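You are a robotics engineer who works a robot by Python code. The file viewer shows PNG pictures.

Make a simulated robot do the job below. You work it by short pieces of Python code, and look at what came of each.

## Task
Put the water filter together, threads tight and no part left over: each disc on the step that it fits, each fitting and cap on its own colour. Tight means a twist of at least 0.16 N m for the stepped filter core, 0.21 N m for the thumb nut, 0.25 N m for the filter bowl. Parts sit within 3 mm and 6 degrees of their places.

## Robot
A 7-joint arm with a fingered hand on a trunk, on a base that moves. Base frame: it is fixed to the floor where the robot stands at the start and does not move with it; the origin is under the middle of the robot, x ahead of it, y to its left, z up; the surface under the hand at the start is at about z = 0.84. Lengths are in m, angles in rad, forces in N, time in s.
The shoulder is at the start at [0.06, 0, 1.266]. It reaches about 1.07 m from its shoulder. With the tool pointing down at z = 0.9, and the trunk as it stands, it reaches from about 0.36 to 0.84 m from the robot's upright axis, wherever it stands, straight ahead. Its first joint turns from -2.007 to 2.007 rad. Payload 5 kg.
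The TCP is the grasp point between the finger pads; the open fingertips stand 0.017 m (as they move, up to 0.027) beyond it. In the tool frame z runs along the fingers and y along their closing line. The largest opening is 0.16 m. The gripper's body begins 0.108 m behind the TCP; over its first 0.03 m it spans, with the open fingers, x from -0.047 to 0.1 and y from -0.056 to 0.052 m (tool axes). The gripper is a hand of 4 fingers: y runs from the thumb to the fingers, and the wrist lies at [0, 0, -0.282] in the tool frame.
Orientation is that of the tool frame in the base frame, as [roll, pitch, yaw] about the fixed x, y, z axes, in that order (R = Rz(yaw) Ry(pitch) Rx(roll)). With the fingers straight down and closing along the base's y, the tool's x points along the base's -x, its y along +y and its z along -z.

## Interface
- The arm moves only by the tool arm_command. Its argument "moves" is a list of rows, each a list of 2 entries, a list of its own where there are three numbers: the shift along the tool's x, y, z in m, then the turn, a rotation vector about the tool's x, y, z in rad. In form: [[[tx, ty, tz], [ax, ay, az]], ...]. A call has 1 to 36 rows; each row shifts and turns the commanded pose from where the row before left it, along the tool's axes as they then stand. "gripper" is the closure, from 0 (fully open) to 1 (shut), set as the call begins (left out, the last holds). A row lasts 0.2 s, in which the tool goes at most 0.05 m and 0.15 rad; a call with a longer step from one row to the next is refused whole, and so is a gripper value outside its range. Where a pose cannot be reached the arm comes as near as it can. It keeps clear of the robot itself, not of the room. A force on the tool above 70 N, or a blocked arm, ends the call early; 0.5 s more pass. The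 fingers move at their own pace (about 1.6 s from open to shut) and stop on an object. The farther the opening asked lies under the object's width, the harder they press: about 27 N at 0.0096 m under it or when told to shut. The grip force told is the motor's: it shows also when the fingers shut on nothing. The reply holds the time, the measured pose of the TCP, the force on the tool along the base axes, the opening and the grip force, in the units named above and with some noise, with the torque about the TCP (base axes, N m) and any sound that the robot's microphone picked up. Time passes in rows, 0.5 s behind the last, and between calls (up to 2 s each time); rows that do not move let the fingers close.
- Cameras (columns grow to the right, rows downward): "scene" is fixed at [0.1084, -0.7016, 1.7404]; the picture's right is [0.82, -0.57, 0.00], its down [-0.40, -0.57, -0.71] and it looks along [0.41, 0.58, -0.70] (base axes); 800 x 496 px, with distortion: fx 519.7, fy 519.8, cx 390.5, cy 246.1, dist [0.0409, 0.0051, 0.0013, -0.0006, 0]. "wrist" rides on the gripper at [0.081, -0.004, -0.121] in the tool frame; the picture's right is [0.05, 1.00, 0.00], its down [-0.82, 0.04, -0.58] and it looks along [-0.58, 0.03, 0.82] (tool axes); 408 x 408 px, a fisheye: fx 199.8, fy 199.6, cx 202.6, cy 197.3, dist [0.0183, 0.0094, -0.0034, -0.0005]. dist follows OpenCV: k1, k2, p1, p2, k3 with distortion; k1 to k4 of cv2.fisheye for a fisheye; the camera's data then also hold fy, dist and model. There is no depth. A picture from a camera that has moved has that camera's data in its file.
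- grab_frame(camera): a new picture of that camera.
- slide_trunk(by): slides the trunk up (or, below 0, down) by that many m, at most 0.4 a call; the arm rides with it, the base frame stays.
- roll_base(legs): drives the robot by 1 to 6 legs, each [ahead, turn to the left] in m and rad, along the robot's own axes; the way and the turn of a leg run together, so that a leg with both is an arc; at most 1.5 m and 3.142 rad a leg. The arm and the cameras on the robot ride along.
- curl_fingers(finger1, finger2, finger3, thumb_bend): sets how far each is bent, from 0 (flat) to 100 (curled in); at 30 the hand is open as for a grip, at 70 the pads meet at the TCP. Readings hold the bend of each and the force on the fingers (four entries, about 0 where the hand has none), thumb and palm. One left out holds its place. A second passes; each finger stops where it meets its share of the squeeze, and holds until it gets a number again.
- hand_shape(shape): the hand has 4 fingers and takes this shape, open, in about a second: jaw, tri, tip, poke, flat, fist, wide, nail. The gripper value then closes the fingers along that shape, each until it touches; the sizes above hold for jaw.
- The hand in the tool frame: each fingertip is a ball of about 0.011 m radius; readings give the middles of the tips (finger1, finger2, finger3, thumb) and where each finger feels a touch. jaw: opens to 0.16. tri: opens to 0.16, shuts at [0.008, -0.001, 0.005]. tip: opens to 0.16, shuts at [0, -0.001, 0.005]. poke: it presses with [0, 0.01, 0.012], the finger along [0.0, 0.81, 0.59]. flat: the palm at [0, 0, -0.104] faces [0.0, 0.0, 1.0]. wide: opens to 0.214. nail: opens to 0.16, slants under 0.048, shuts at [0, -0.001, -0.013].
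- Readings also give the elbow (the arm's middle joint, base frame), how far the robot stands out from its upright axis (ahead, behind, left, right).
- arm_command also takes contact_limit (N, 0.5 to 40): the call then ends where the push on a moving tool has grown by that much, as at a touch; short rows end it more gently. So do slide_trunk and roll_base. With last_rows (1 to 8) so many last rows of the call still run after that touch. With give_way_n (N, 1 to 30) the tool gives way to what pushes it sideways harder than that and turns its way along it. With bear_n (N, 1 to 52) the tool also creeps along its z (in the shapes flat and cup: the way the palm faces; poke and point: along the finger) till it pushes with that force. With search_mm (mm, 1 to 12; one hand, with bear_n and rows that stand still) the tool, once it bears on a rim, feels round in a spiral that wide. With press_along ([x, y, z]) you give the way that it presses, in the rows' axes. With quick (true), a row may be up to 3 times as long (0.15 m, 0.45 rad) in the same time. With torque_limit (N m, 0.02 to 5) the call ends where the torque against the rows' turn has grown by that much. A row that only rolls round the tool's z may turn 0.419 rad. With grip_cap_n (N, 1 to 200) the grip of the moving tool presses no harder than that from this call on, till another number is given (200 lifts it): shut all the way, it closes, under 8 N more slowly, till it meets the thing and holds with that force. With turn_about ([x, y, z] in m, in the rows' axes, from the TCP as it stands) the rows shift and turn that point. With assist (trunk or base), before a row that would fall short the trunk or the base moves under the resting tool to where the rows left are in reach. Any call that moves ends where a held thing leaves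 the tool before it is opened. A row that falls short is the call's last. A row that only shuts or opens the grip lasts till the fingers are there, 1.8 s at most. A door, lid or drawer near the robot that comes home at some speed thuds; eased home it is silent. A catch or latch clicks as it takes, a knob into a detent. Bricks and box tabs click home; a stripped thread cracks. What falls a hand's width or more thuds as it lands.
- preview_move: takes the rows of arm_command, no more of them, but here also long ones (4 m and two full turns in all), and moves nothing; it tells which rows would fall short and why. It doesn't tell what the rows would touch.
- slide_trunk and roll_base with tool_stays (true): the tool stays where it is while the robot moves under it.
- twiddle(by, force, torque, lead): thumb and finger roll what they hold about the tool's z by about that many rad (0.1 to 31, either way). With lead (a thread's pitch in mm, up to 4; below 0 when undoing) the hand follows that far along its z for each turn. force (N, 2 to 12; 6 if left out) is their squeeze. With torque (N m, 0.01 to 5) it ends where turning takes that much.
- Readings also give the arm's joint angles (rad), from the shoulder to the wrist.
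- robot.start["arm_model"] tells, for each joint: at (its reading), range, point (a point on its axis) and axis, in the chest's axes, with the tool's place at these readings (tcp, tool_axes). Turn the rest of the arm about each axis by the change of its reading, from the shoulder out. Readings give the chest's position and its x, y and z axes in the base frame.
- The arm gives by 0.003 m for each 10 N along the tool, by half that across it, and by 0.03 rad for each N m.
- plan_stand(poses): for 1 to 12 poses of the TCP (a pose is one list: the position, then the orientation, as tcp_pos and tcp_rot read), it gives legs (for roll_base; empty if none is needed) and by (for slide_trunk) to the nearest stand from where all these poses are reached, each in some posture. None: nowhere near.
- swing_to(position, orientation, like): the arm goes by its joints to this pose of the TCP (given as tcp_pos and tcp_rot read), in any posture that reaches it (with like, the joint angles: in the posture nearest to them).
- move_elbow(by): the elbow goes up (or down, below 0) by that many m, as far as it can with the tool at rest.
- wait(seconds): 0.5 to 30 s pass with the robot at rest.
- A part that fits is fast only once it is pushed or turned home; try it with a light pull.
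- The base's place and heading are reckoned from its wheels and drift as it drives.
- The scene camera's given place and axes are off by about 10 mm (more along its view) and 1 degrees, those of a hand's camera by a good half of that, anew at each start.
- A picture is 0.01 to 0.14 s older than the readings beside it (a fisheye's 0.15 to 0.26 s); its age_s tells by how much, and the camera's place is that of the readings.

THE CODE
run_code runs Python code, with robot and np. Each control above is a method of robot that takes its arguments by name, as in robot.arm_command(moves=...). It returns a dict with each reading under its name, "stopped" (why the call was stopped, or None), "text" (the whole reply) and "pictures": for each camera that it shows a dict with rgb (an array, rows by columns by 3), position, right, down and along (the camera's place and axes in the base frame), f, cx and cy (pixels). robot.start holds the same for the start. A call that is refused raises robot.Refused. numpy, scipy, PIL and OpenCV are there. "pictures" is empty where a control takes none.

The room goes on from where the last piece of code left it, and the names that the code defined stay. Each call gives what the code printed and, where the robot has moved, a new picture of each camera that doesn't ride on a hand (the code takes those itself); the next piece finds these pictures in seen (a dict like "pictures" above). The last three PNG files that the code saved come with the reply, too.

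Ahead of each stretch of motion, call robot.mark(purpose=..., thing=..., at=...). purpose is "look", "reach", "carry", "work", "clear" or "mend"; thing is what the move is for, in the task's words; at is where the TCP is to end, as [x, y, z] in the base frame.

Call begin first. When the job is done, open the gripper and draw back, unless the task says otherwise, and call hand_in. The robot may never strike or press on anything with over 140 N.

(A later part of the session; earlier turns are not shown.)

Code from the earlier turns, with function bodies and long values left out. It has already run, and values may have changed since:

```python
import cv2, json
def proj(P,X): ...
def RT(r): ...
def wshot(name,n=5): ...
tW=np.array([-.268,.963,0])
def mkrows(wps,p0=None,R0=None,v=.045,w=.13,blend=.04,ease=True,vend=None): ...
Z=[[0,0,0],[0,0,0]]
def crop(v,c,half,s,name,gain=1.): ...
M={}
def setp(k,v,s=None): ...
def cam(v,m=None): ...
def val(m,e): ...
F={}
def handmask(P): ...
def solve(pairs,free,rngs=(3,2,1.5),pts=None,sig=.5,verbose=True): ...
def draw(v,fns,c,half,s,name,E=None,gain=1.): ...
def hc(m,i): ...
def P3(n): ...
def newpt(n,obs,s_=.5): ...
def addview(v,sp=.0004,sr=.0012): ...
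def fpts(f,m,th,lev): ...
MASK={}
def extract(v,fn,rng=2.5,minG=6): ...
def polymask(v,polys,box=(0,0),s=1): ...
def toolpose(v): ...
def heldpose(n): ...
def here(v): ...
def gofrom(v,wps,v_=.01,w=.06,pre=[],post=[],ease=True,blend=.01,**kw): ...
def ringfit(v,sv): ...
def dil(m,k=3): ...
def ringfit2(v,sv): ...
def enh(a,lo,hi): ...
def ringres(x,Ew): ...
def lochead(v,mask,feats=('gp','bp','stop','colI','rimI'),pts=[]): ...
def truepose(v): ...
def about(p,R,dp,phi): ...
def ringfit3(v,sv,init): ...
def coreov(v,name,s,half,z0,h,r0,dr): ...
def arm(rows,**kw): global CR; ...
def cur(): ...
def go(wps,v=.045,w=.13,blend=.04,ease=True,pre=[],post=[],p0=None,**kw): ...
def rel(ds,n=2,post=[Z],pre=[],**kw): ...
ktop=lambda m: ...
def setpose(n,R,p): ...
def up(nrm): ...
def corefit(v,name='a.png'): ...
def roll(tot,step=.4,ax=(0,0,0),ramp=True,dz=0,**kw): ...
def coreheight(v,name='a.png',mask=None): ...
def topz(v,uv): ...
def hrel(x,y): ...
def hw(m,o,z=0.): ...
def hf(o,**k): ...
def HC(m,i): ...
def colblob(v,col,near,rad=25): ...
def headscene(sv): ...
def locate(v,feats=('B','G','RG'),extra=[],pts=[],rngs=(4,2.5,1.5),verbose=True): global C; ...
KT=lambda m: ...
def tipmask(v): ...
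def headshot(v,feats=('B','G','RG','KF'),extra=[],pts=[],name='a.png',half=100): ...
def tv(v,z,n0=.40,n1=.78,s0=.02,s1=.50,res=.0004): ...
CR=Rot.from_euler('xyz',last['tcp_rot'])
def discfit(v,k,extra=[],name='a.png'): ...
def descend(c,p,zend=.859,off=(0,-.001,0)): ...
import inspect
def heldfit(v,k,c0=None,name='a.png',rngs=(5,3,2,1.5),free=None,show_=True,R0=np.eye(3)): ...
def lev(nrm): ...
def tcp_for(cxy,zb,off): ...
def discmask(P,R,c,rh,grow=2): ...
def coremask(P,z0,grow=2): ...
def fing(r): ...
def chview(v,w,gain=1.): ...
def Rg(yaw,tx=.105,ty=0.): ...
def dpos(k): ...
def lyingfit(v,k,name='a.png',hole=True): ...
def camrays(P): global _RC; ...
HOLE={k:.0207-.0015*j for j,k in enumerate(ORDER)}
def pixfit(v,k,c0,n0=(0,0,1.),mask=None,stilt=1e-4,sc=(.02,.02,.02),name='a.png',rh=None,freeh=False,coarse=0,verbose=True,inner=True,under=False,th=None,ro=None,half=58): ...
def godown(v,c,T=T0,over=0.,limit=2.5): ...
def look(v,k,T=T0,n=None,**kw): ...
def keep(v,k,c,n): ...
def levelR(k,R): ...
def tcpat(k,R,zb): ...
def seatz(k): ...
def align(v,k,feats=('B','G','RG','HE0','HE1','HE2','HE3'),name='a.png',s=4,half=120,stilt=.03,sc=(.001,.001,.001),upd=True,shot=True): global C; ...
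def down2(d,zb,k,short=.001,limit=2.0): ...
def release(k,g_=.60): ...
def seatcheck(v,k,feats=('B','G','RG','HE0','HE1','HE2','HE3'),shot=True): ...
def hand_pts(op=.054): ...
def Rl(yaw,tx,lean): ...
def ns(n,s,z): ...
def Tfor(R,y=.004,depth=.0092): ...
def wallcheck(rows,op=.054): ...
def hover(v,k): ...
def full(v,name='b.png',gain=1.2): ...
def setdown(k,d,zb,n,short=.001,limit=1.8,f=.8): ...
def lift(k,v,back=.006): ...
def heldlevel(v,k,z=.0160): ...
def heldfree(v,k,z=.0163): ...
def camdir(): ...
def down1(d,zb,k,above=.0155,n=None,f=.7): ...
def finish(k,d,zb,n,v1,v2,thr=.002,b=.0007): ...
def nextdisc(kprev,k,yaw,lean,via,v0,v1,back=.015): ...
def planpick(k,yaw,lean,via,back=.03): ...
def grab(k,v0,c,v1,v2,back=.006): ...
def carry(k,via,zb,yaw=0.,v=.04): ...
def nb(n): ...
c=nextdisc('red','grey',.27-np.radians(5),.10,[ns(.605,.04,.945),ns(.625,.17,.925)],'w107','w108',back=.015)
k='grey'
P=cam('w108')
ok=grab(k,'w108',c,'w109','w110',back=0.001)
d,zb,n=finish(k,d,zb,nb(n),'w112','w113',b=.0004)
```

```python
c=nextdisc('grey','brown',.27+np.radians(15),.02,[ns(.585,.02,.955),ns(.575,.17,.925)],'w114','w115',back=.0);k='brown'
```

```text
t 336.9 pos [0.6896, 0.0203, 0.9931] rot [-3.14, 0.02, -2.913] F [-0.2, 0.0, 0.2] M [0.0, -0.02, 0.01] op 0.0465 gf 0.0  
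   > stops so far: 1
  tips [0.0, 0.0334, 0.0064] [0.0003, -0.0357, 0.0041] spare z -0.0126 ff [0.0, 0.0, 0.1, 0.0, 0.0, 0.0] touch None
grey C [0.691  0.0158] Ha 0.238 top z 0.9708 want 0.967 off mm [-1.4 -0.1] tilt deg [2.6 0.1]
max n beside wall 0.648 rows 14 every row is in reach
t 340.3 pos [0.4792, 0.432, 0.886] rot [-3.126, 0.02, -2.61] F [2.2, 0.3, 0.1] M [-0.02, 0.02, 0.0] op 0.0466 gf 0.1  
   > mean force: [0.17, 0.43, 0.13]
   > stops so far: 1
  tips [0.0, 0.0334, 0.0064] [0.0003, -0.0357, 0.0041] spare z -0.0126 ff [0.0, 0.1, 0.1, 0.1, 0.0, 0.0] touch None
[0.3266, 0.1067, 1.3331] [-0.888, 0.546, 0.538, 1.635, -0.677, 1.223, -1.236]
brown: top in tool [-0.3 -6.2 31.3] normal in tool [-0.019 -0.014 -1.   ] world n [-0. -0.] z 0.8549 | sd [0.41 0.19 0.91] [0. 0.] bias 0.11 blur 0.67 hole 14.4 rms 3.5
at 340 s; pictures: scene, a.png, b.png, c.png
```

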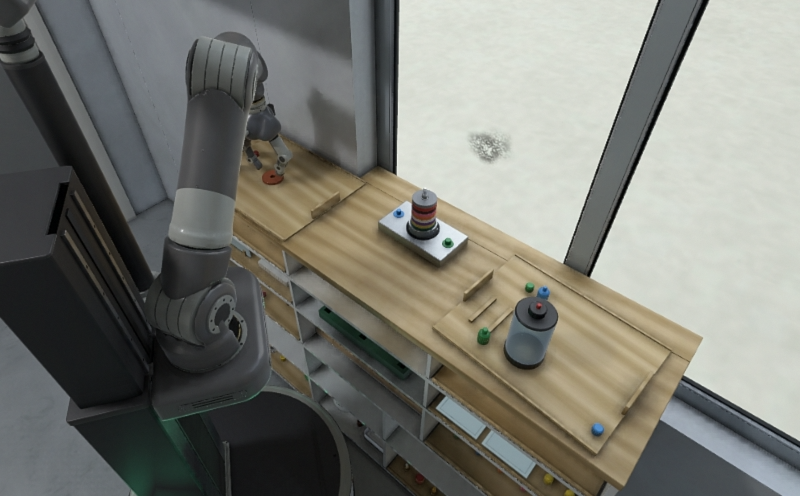

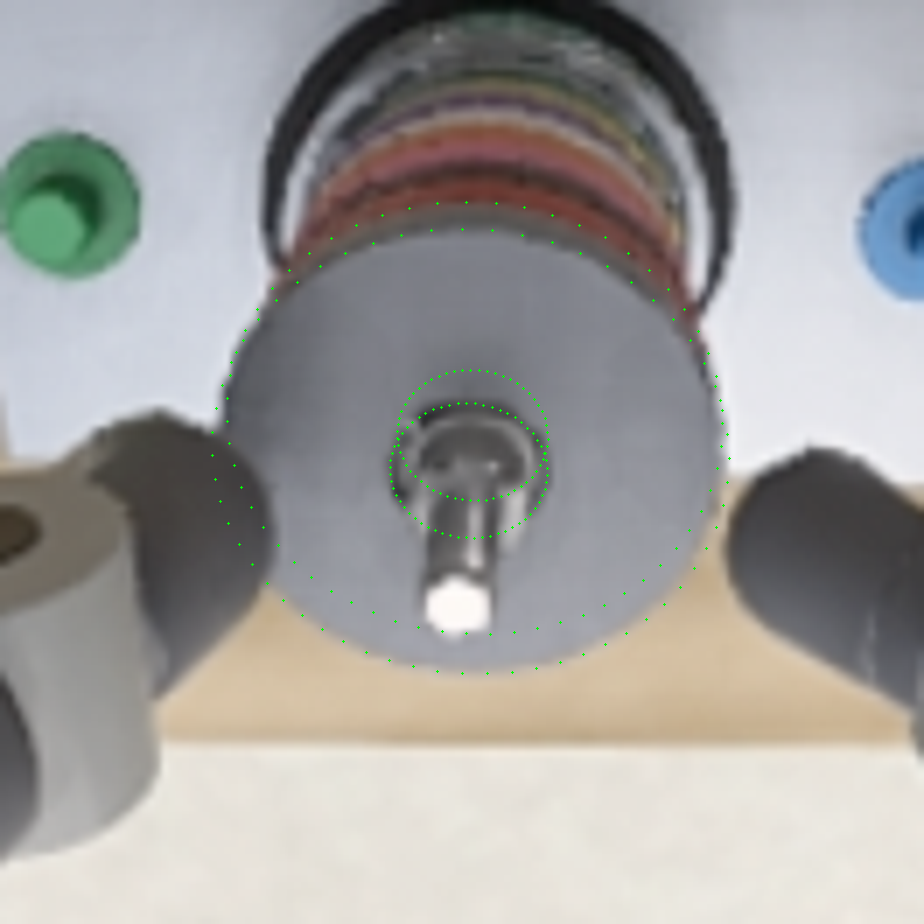

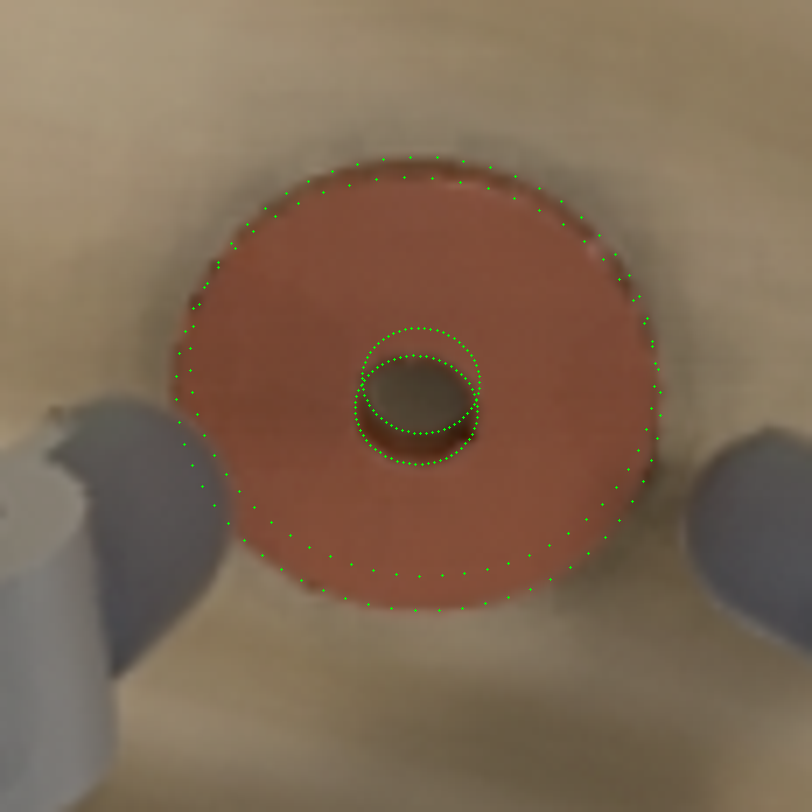

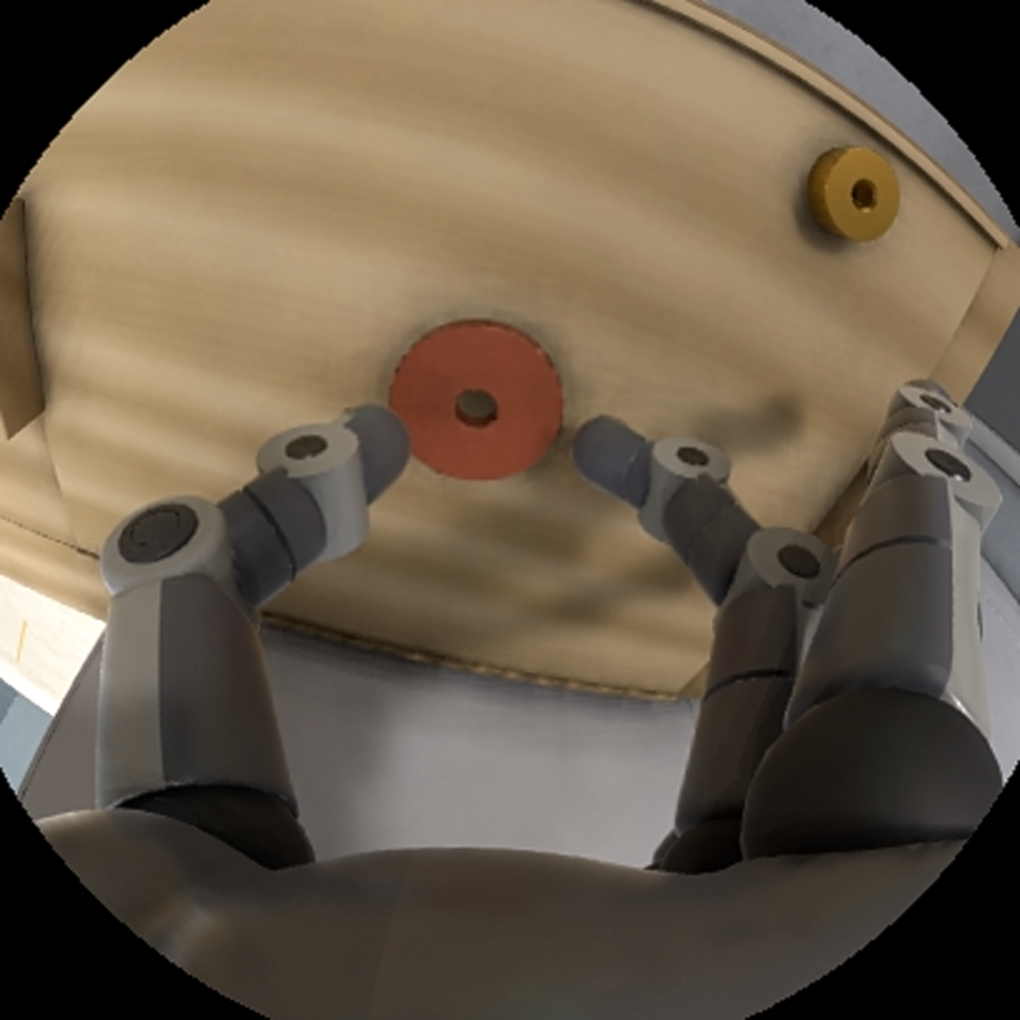

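```python
ok=grab(k,'w115',c,'w116','w117',back=0.);print(ok)
if ok:
    r=carry(k,[ns(.58,.18,.92),ns(.595,.02,.97)],.999,yaw=-.25)
    d,zb,n=align('w118',k,stilt=.05,sc=(.001,.001,.0004),name='c.png')
```

```text
move mm [  0.8  -0.1 -19.5]
t 342.1 pos [0.4815, 0.4317, 0.8705] rot [-3.124, 0.02, -2.61] F [0.7, -1.2, 2.5] M [-0.05, -0.05, 0.04] op 0.0455 gf 0.0 STOP: stopped in row 6: the force on the tool changed by as much as was asked; the commanded pose now lies on the row's line, as far along as the tool got
   > touch: [-, -, -, [-0.0002, -0.0333, 0.0152]]
   > stops so far: 1
   > stopped in row 6: the force on the tool changed by as much as was asked; the commanded pose now lies on the row's line, as far along as the tool got
  tips [0.0, 0.0334, 0.0064] [0.0001, -0.0344, 0.0035] spare z -0.0126 ff [0.0, 0.0, 0.1, 0.0, 2.2, 0.1] touch [None, None, None, [-0.0002, -0.0333, 0.0152]]
brown: top in tool [ 0.6 -4.9 14. ] normal in tool [-0.019 -0.018 -1.   ] world n [-0. -0.] z 0.8546 | sd [0.2  0.14 0.41] [0. 0.] bias 0.14 blur 0.73 hole 14.4 rms 3.3
t 343.6 pos [0.4804, 0.431, 0.8712] rot [-3.128, 0.02, -2.61] F [-0.1, -1.1, 5.7] M [0.0, -0.01, 0.01] op 0.0282 gf 5.4  
   > mean force: [0.21, -0.42, 4.97]
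   > touch: [-, [-0.0019, 0.0251, 0.0169], -, [0.0032, -0.0304, 0.019]]
   > stops so far: 1
  tips [-0.0004, 0.0271, 0.0067] [-0.0008, -0.0285, 0.0044] spare z 0.0001 ff [0.0, 7.1, 0.0, 0.0, 7.1, 0.1] touch [None, [-0.0019, 0.0251, 0.0169], None, [0.0032, -0.0304, 0.019]]
t 344.9 pos [0.4813, 0.4304, 0.8944] rot [-3.126, 0.02, -2.61] F [0.2, -0.2, 0.5] M [-0.06, -0.01, -0.01] op 0.0281 gf 4.8  
   > touch: [-, [-0.0016, 0.0248, 0.0179], -, [0.0021, -0.0298, 0.0185]]
   > stops so far: 1
  tips [-0.0001, 0.0266, 0.0068] [-0.0008, -0.0285, 0.0044] spare z 0.0001 ff [0.0, 5.3, 0.1, 0.1, 5.4, 0.0] touch [None, [-0.0016, 0.0248, 0.0179], None, [0.0021, -0.0298, 0.0185]]
brown: top in tool [ 0.7 -3.3 15.6] normal in tool [-0.076 -0.036 -0.996] world n [0.06 0.01] z 0.8773 | sd [0.28 0.17 0.62] [0.016 0.013] bias -0.12 blur 0.7 hole 14.4 rms 3.4
brown: top in tool [ 0.5 -3.3 16.2] normal in tool [-0.09  -0.037 -0.995] world n [0.072 0.016] z 0.8768 | sd [0.18 0.13 0.34] [0.017 0.014] bias -0.13 blur 0.69 hole 14.4 rms 3.4
True
t 348.3 pos [0.6894, 0.0224, 1.0253] rot [-3.103, 0.089, -2.859] F [-0.4, -0.5, 0.5] M [0.02, -0.01, 0.02] op 0.0281 gf 5.3  
   > mean force: [0.13, 0.07, -0.59]
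   > touch: [-, [-0.002, 0.0246, 0.0186], -, [0.0011, -0.0314, 0.0199]]
   > stops so far: 1
  tips [-0.0001, 0.0266, 0.0068] [-0.0008, -0.0285, 0.0044] spare z 0.0001 ff [0.0, 4.6, 0.0, 0.0, 4.9, 0.0] touch [None, [-0.002, 0.0246, 0.0186], None, [0.0011, -0.0314, 0.0199]]
brown held [ 0.3 -3.3 15.5] [-0.052 -0.012 -0.999] was [ 0.5 -3.3 16.2] [-0.09  -0.037 -0.995]
  C [0.6918 0.0147] Ha 0.24 bottom z 1.0016 seat 0.968 shift mm [ 0.33 -2.16] (by old hold [ 0.86 -2.23] ) normal [-0.041  0.018]
at 348 s; pictures: scene, a.png, b.png, c.png
```

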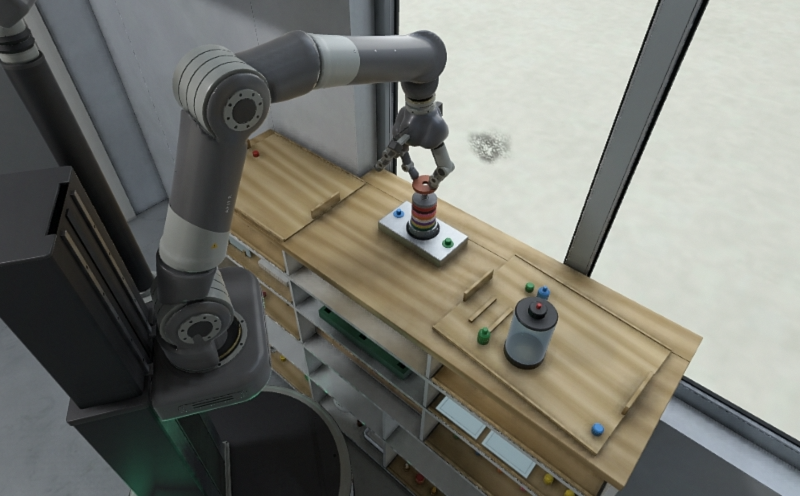

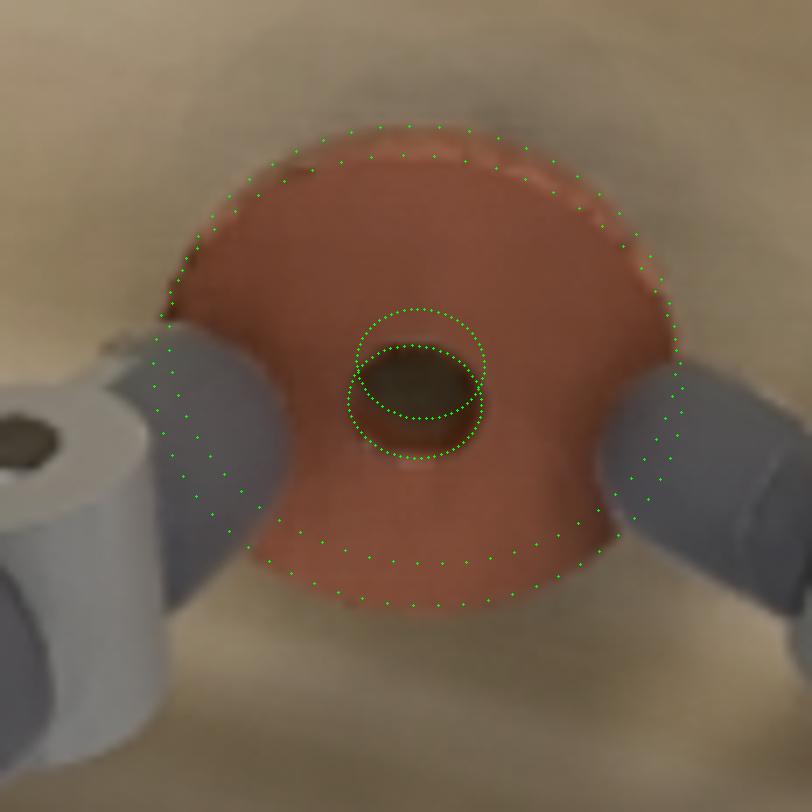

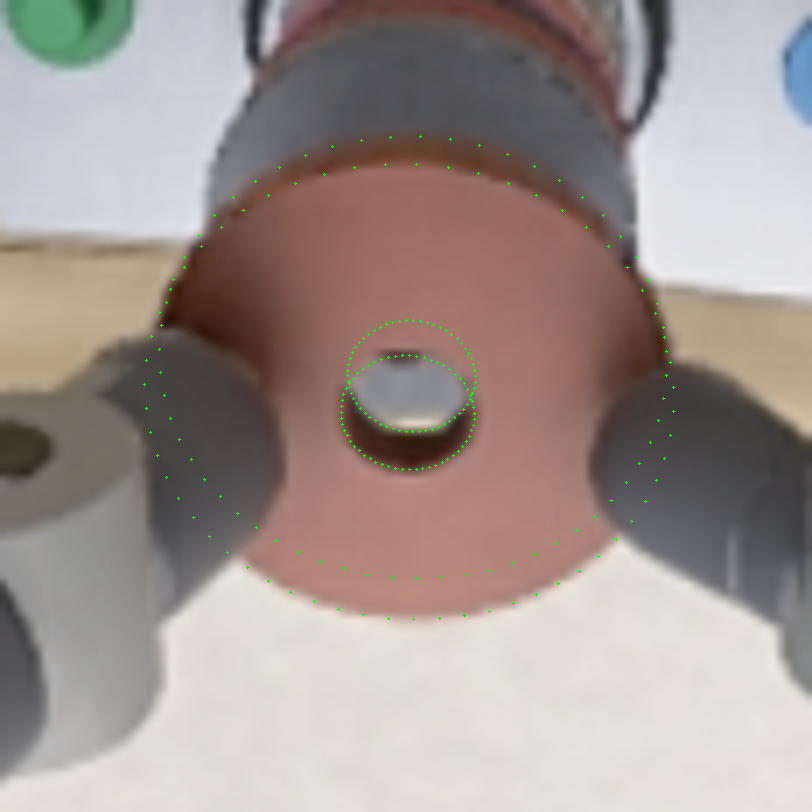

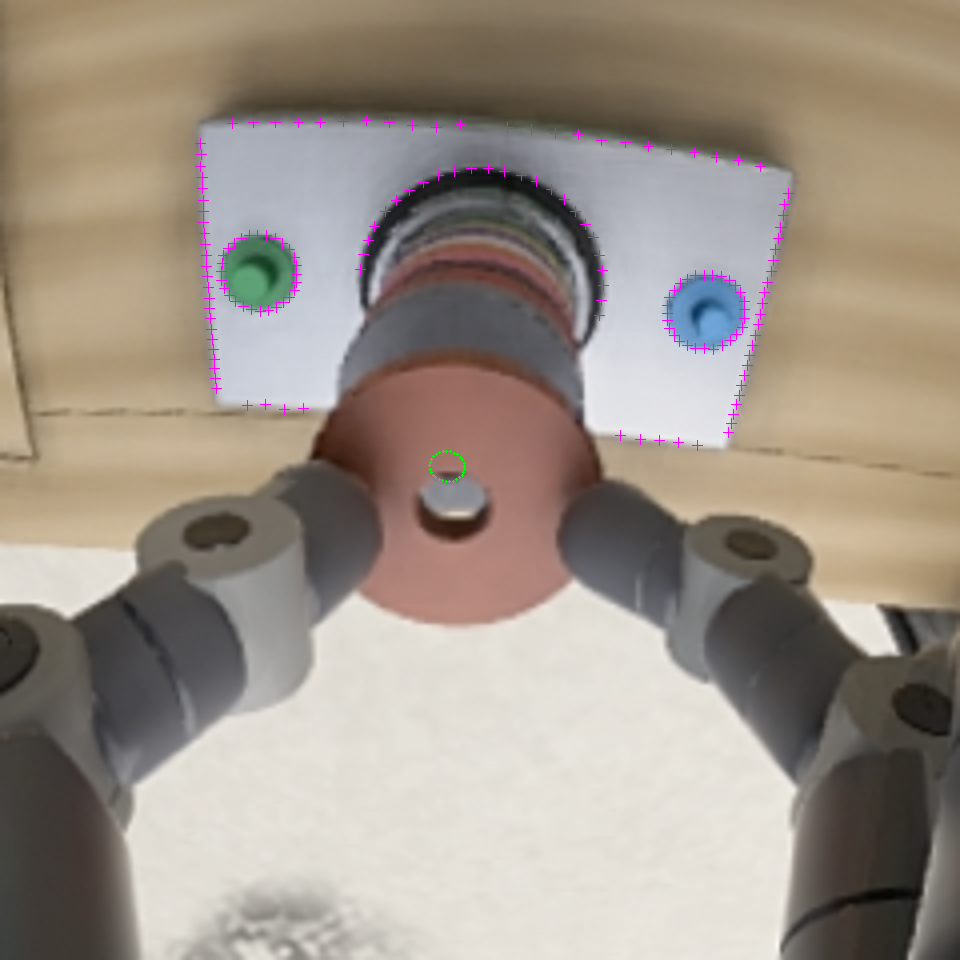

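```python
n_=nb(n);n_[:2]*=1.25
d,zb,n=finish(k,d,zb,n_/np.linalg.norm(n_),'w119','w120',b=.0004)
```

```text
t 349.5 pos [0.6909, 0.0172, 1.0075] rot [-3.129, 0.044, -2.861] F [-0.2, -0.2, 0.1] M [0.02, 0.0, 0.01] op 0.0281 gf 4.4  
   > mean force: [-0.3, -0.1, -0.61]
   > touch: [-, [-0.0016, 0.0251, 0.0194], -, [0.0008, -0.0313, 0.0184]]
   > stops so far: 1
  tips [-0.0001, 0.0266, 0.0068] [-0.0008, -0.0285, 0.0044] spare z 0.0001 ff [0.1, 4.7, 0.0, 0.1, 4.9, 0.0] touch [None, [-0.0016, 0.0251, 0.0194], None, [0.0008, -0.0313, 0.0184]]
brown held [ 0.4 -3.4 15.3] [-0.05  -0.027 -0.998] was [ 0.3 -3.3 15.5] [-0.052 -0.012 -0.999]
  C [0.6916 0.0166] Ha 0.238 bottom z 0.9846 seat 0.968 shift mm [0.42 1.61] (by old hold [0.29 1.65] ) normal [ 0.01  -0.011]
t 351.3 pos [0.688, 0.0206, 0.9961] rot [-3.129, 0.044, -2.861] F [0.2, 0.6, 0.1] M [-0.01, 0.01, 0.0] op 0.0281 gf 5.0 STOP: stopped in row 6: the force on the tool changed by as much as was asked; the commanded pose now lies on the row's line, as far along as the tool got
   > touch: [-, [-0.0008, 0.0251, 0.0183], -, [-0.0012, -0.0315, 0.0191]]
   > stops so far: 1
   > stopped in row 6: the force on the tool changed by as much as was asked; the commanded pose now lies on the row's line, as far along as the tool got
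  tips [-0.0002, 0.0261, 0.0068] [0.0, -0.0271, 0.0053] spare z 0.0003 ff [0.0, 5.0, 0.0, 0.0, 4.8, 0.0] touch [None, [-0.0008, 0.0251, 0.0183], None, [-0.0012, -0.0315, 0.0191]]
brown held [ 0.2 -3.2 15.3] [-0.051 -0.02  -0.998] was [ 0.3 -3.3 15.5] [-0.052 -0.012 -0.999]
  C [0.6918 0.0159] Ha 0.24 bottom z 0.9732 seat 0.968 shift mm [ 1.22 -0.18] (by old hold [1.19 0.07] ) normal [ 0.01  -0.003]
at 351 s; pictures: scene, b.png, a.png
```

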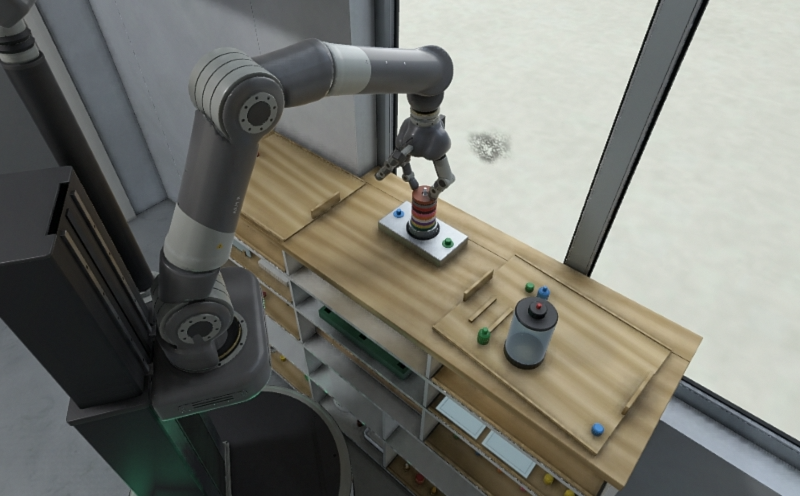

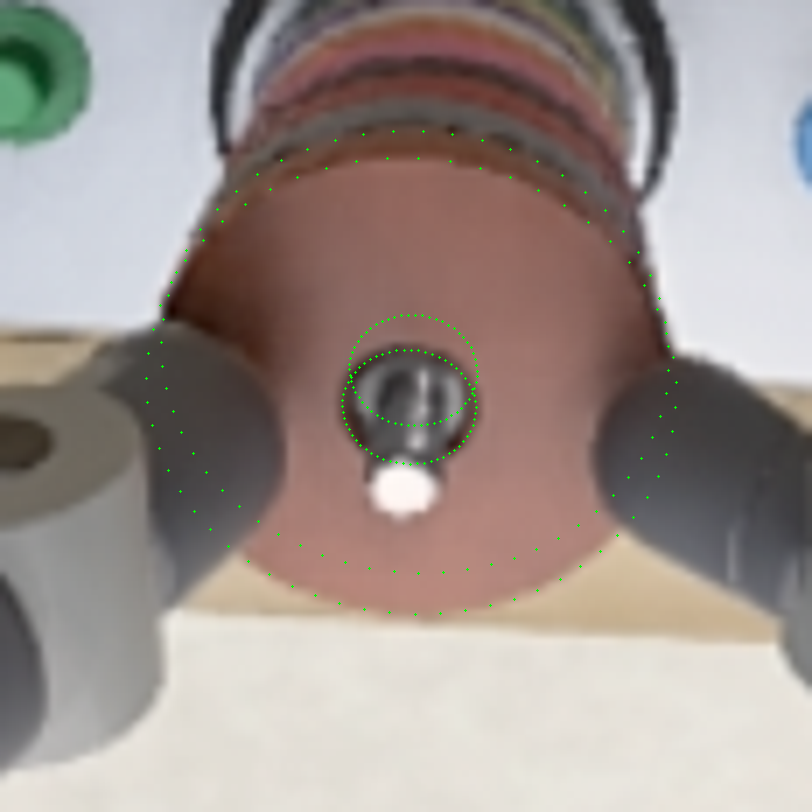

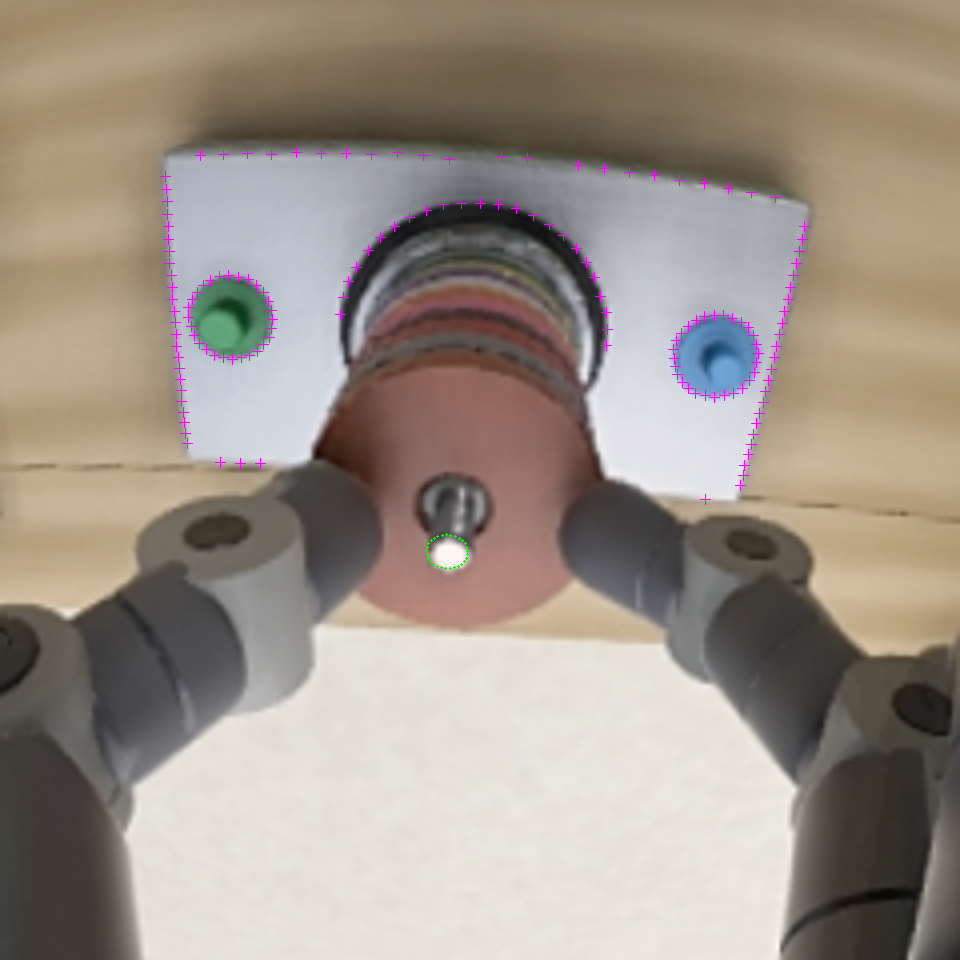

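```python
r=rel([[.0004,0,-.0015],[0,0,-.002],[0,0,-.002]],n=1,post=[],contact_limit=3.5);fing(r)
d,zb,n=align('w121',k,upd=False,stilt=.02,sc=(.0006,.0006,.001))
```

```text
t 352.6 pos [0.6893, 0.0198, 0.9937] rot [-3.124, 0.037, -2.86] F [0.1, -1.1, 1.5] M [0.03, 0.0, -0.01] op 0.0281 gf 5.1 STOP: stopped in row 3: the force on the tool changed by as much as was asked; the commanded pose now lies on the row's line, as far along as the tool got
   > touch: [-, [-0.0016, 0.0252, 0.0183], -, [0.0003, -0.0314, 0.0197]]
   > stops so far: 1
   > stopped in row 3: the force on the tool changed by as much as was asked; the commanded pose now lies on the row's line, as far along as the tool got
  tips [-0.0002, 0.0261, 0.0068] [0.0, -0.0271, 0.0053] spare z 0.0003 ff [0.0, 6.3, 0.0, 0.1, 5.2, 0.0] touch [None, [-0.0016, 0.0252, 0.0183], None, [0.0003, -0.0314, 0.0197]]
brown held [ 0.2 -3.2 15.4] [-0.066 -0.027 -0.997] was [ 0.3 -3.3 15.5] [-0.052 -0.012 -0.999]
  C [0.6918 0.0167] Ha 0.24 bottom z 0.9701 seat 0.968 shift mm [1.12 0.02] (by old hold [1.02 0.24] ) normal [ 0.03  -0.001]
at 353 s; pictures: scene, b.png, a.png
```

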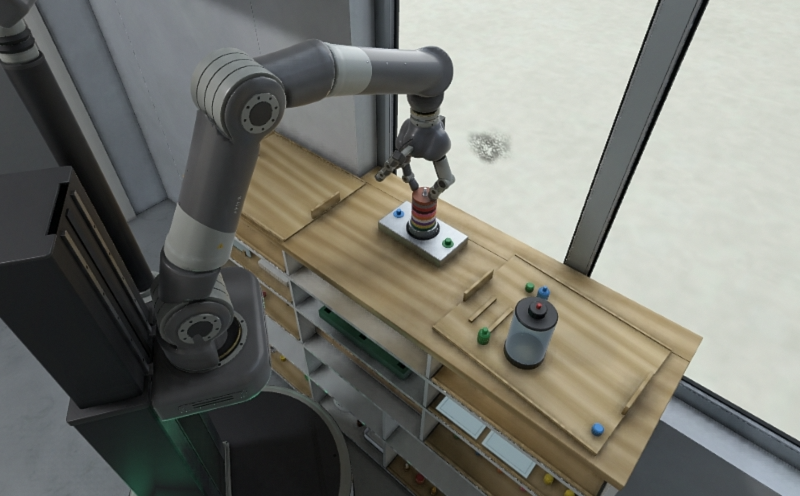

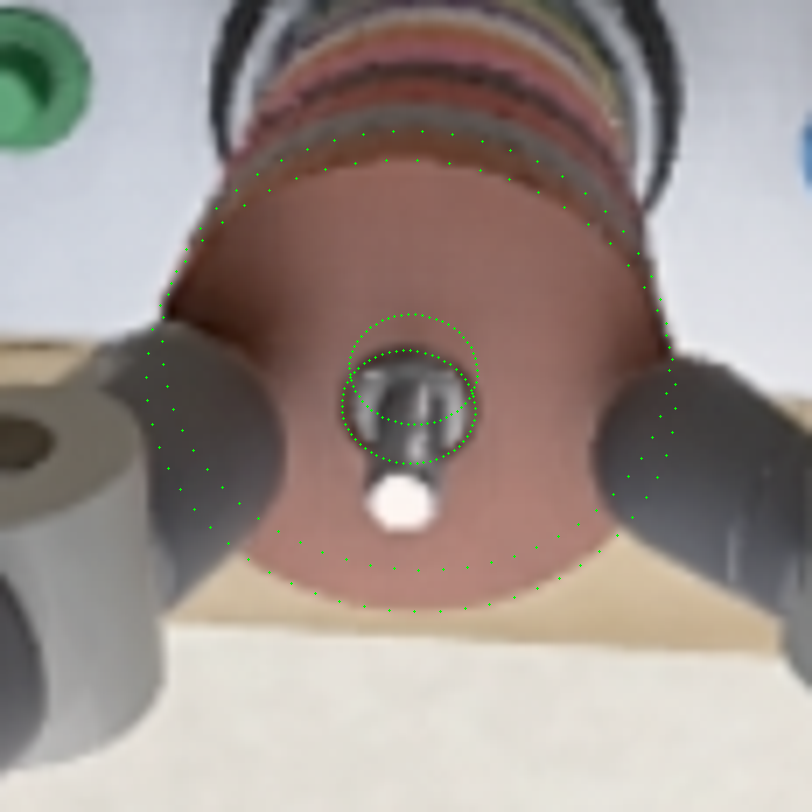

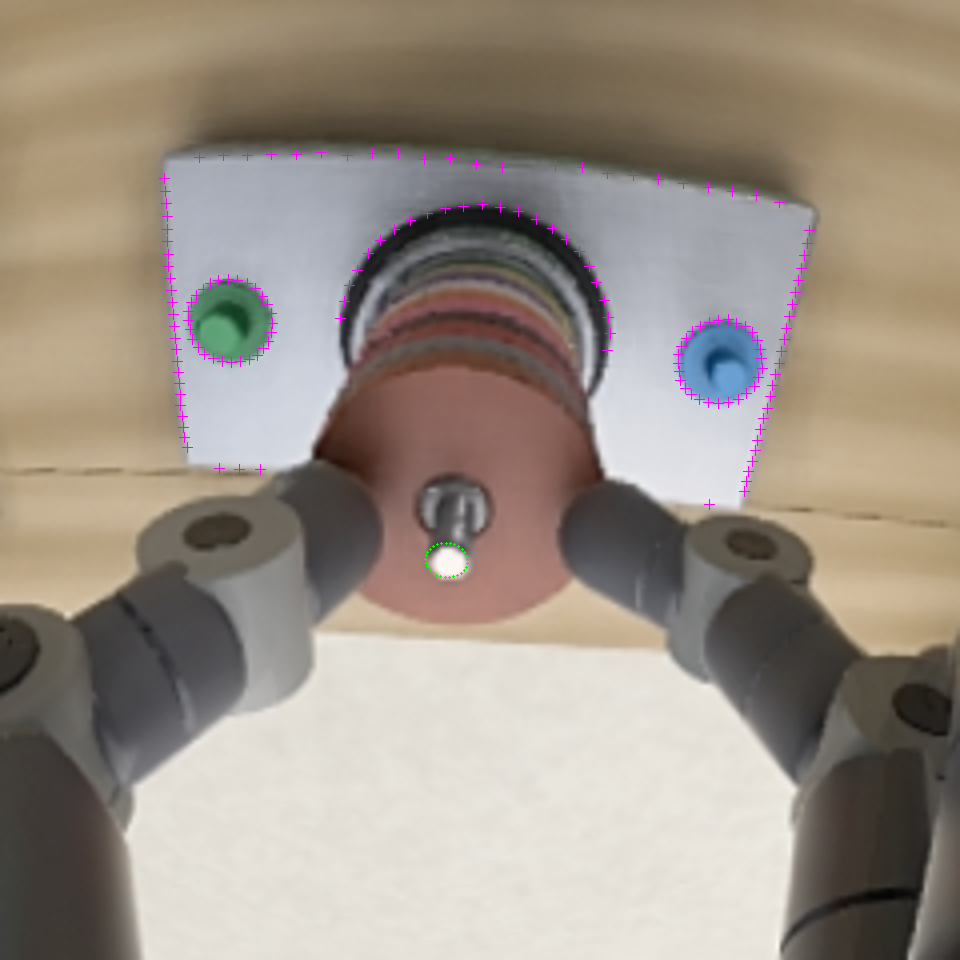

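```python
r=release(k,.72);seatcheck('w122',k)
for a,b in dict(nx=.348,ny=.480,nz=.861,nr=.0155,nh=.004).items(): setp(a,b)
F['N']=dict(k='cyl',x='nx',y='ny',z0='zT',z1='nz',r='nr',n=40)
F['NH']=dict(k='circ',x='nx',y='ny',z1='nz',r='nh',n=16)
vs=['w85','w86','w99','w100','w115','w116','w43']
fr=[]
for v in vs: fr+=addview(v,.0007,.0012);MASK[v]=tipmask(v)
E=solve([(v,'N') for v in vs]+[(v,'NH') for v in vs[:4]],['nx','ny','nz','nr','nh']+fr,rngs=(4,2.5,1.5),pts=[],verbose=False)
print({a:round(M[a],4) for a in('nx','ny','nz','nr','nh')})
ims=[]
for v in vs[:6]:
    draw(v,['N','NH'],np.array([M['nx'],M['ny'],.856]),32,5,'t.png',None,1.4);ims.append(cv2.imread('t.png'))
cv2.imwrite('b.png',np.vstack([np.hstack(ims[:3]),np.hstack(ims[3:])]))
```

```text
t 354.5 pos [0.6892, 0.0187, 1.0011] rot [-3.124, 0.037, -2.86] F [0.1, -0.7, 0.1] M [-0.01, 0.02, 0.0] op 0.0464 gf 0.0  
   > stops so far: 1
  tips [-0.0004, 0.0335, 0.0058] [-0.0003, -0.0352, 0.0045] spare z -0.0141 ff [0.0, 0.0, 0.0, 0.0, 0.0, 0.0] touch None
brown C [0.6925 0.016 ] Ha 0.239 top z 0.9801 want 0.976 off mm [-1.9 -0.2] tilt deg [1.7 0.3]
{'nx': np.float64(0.3492), 'ny': np.float64(0.4828), 'nz': np.float64(0.8578), 'nr': np.float64(0.0148), 'nh': np.float64(0.005)}
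at 354 s; pictures: scene, a.png, t.png, b.png
```

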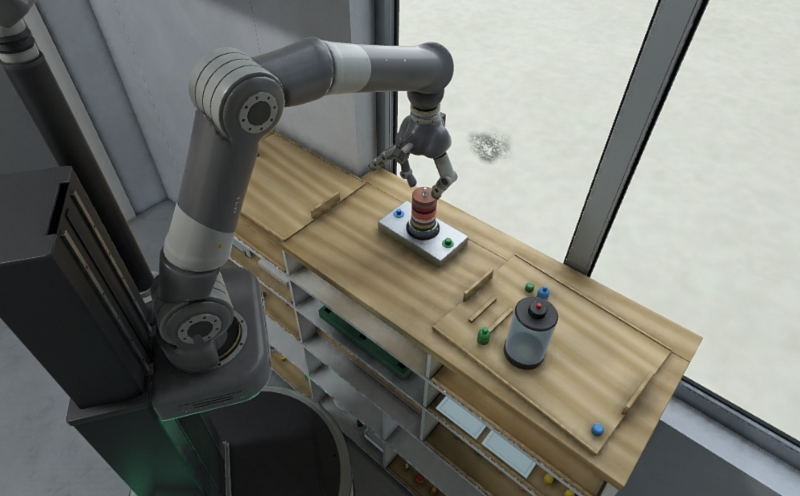

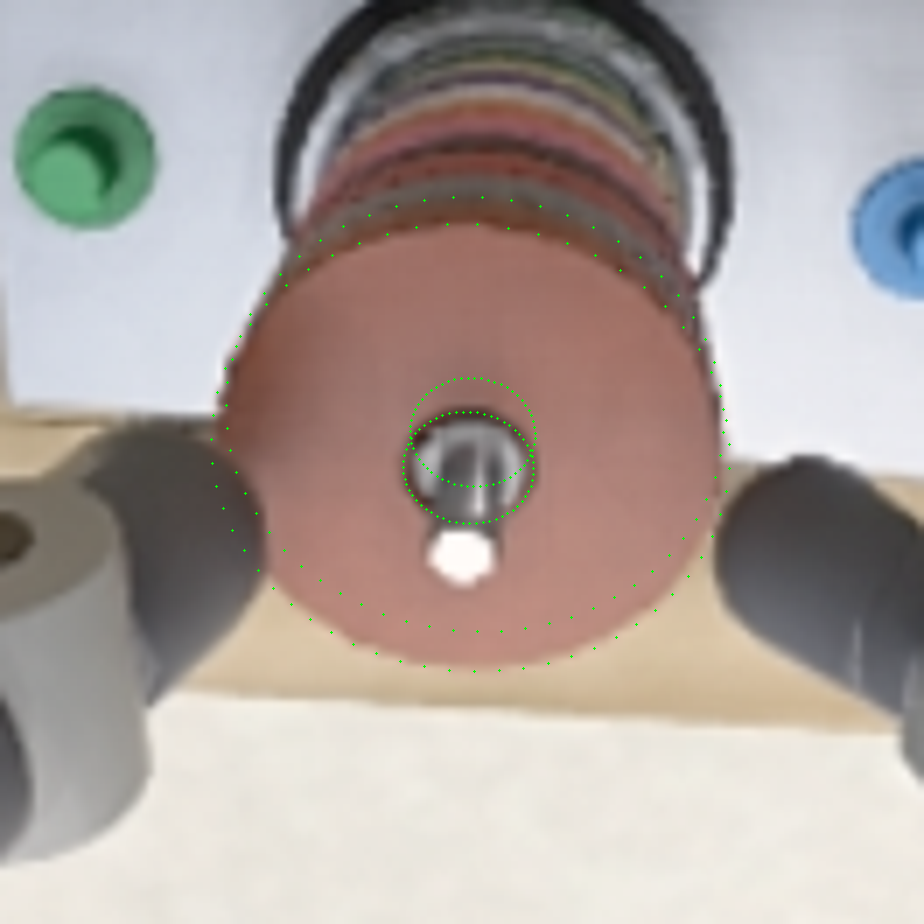

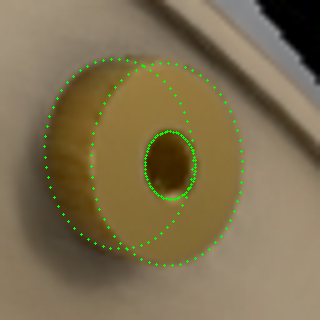

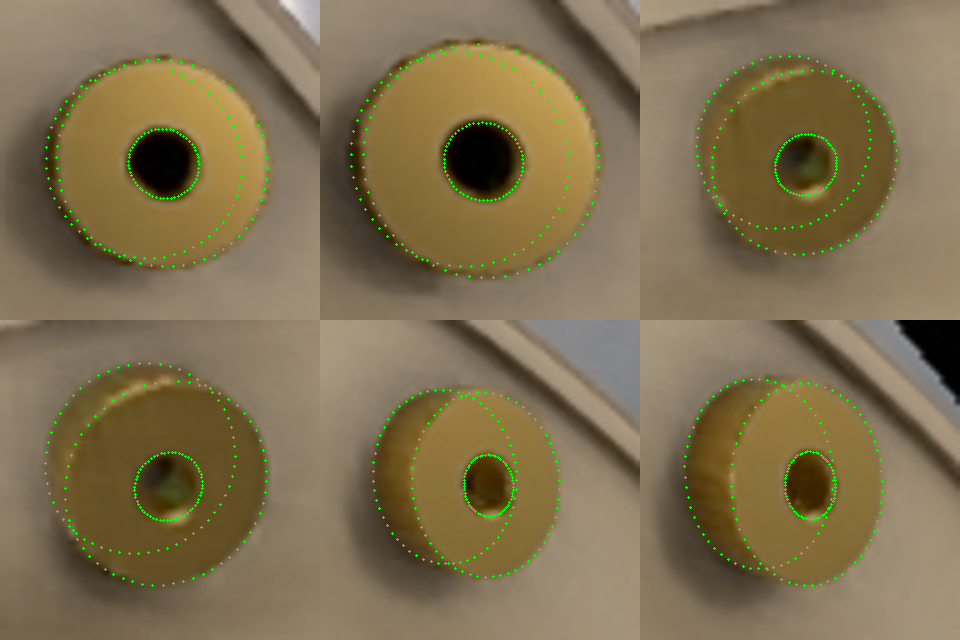

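```python
HOLE['nut']=.0049;NK=dict(ro=.0149,th=.012)
Rk=Rg(.27,0.,0.);TNu=np.array([0,-.0013,.0065]);g0=np.array([M['nx'],M['ny'],.858])-Rk.apply(TNu);p0=cur()[0]
wps=[(p0+[-.065,-.012,.002],None),(ns(.53,.03,.965),Rk),(ns(.475,.24,.93),Rk),(g0+np.r_[-.02*tW[:2],.048],Rk),(g0+[0,0,.024],Rk)]
wallcheck(mkrows(wps,p0,CR,v=.045,blend=.04))
robot.mark(purpose='reach',thing='thumb nut',at=g0.round(4).tolist())
r=go(wps,v=.045,blend=.04,post=[Z,Z]);fing(r)
wshot('w123');addview('w123');c,n=pixfit('w123','nut',np.array([M['nx'],M['ny'],.8585]),mask=tipmask('w123'),coarse=5,sc=(.02,.02,.001),inner=False,half=40,**NK);full('w123')
```

```text
max n beside wall 0.591 rows 16 every row is in reach
t 358.1 pos [0.3499, 0.4841, 0.888] rot [-3.139, -0.004, -2.87] F [0.2, -0.1, 0.2] M [0.01, -0.01, 0.03] op 0.0464 gf 0.1  
   > mean force: [-0.1, 0.09, -0.61]
   > stops so far: 1
  tips [-0.0004, 0.0335, 0.0058] [-0.0003, -0.0352, 0.0045] spare z -0.0141 ff [0.0, 0.0, 0.0, 0.0, 0.1, 0.0] touch None
nut: top in tool [ 1.8 -1.  27.7] normal in tool [ 0.004 -0.004 -1.   ] world n [-0. -0.] z 0.8582 | sd [0.42 0.14 0.9 ] [0. 0.] bias -0.15 blur 0.64 hole 9.8 rms 6.0
at 358 s; pictures: scene, a.png, b.png
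```

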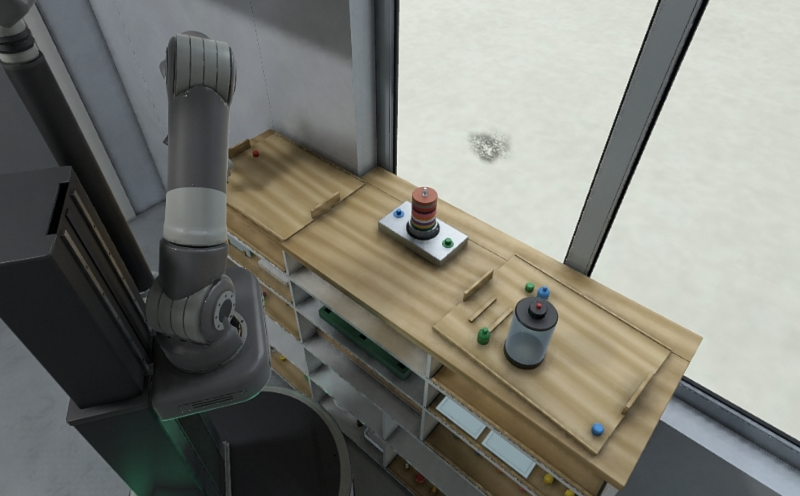

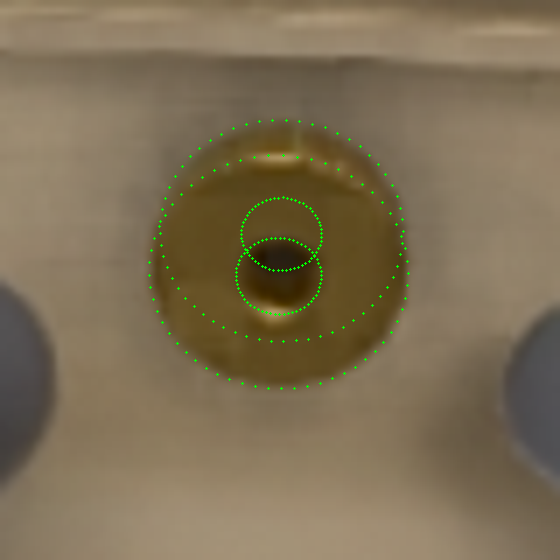

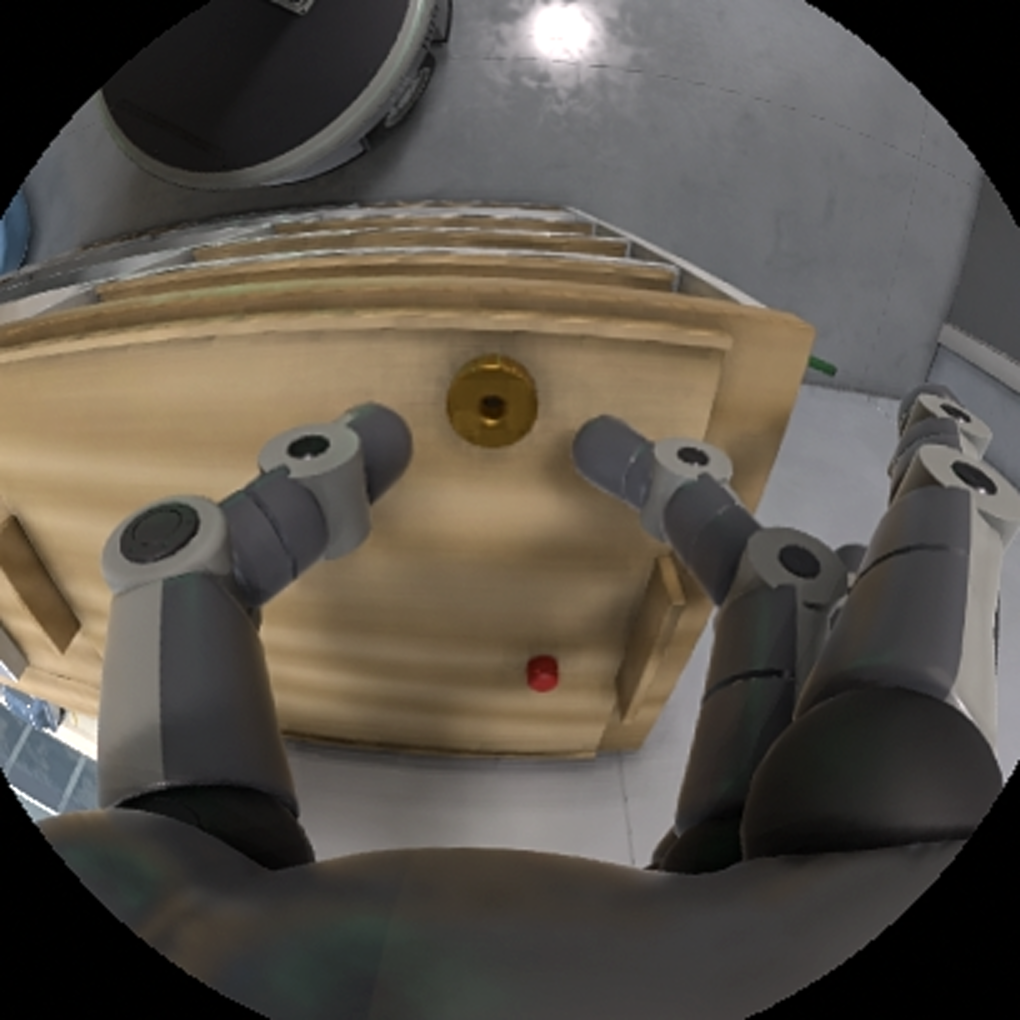

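```python
r=godown('w123',c,TNu,over=.003,limit=1.6)
c,n=look('w124','nut',T=TNu,coarse=2,sc=(.02,.02,.0005),inner=False,half=40,**NK)
```

```text
move mm [ -1.8  -0.2 -24.2]
t 360.2 pos [0.3481, 0.4834, 0.8638] rot [-3.141, -0.004, -2.87] F [0.0, 0.3, 1.9] M [0.01, 0.0, 0.0] op 0.0459 gf 0.1 STOP: stopped in row 6: the force on the tool changed by as much as was asked; the commanded pose now lies on the row's line, as far along as the tool got
   > touch: [-, [-0.0022, 0.032, 0.0177], -, -]
   > stops so far: 1
   > stopped in row 6: the force on the tool changed by as much as was asked; the commanded pose now lies on the row's line, as far along as the tool got
  tips [-0.0004, 0.0335, 0.0058] [-0.0003, -0.0352, 0.0045] spare z -0.0141 ff [0.0, 1.6, 0.0, 0.0, 0.1, 0.0] touch [None, [-0.0022, 0.032, 0.0177], None, None]
nut: top in tool [-1.6 -1.2  6.5] normal in tool [ 0.002 -0.003 -1.   ] world n [0. 0.] z 0.8568 | sd [0.27 0.09 0.48] [0. 0.] bias -0.13 blur 0.57 hole 9.8 rms 7.1
at 360 s; pictures: scene, a.png
```

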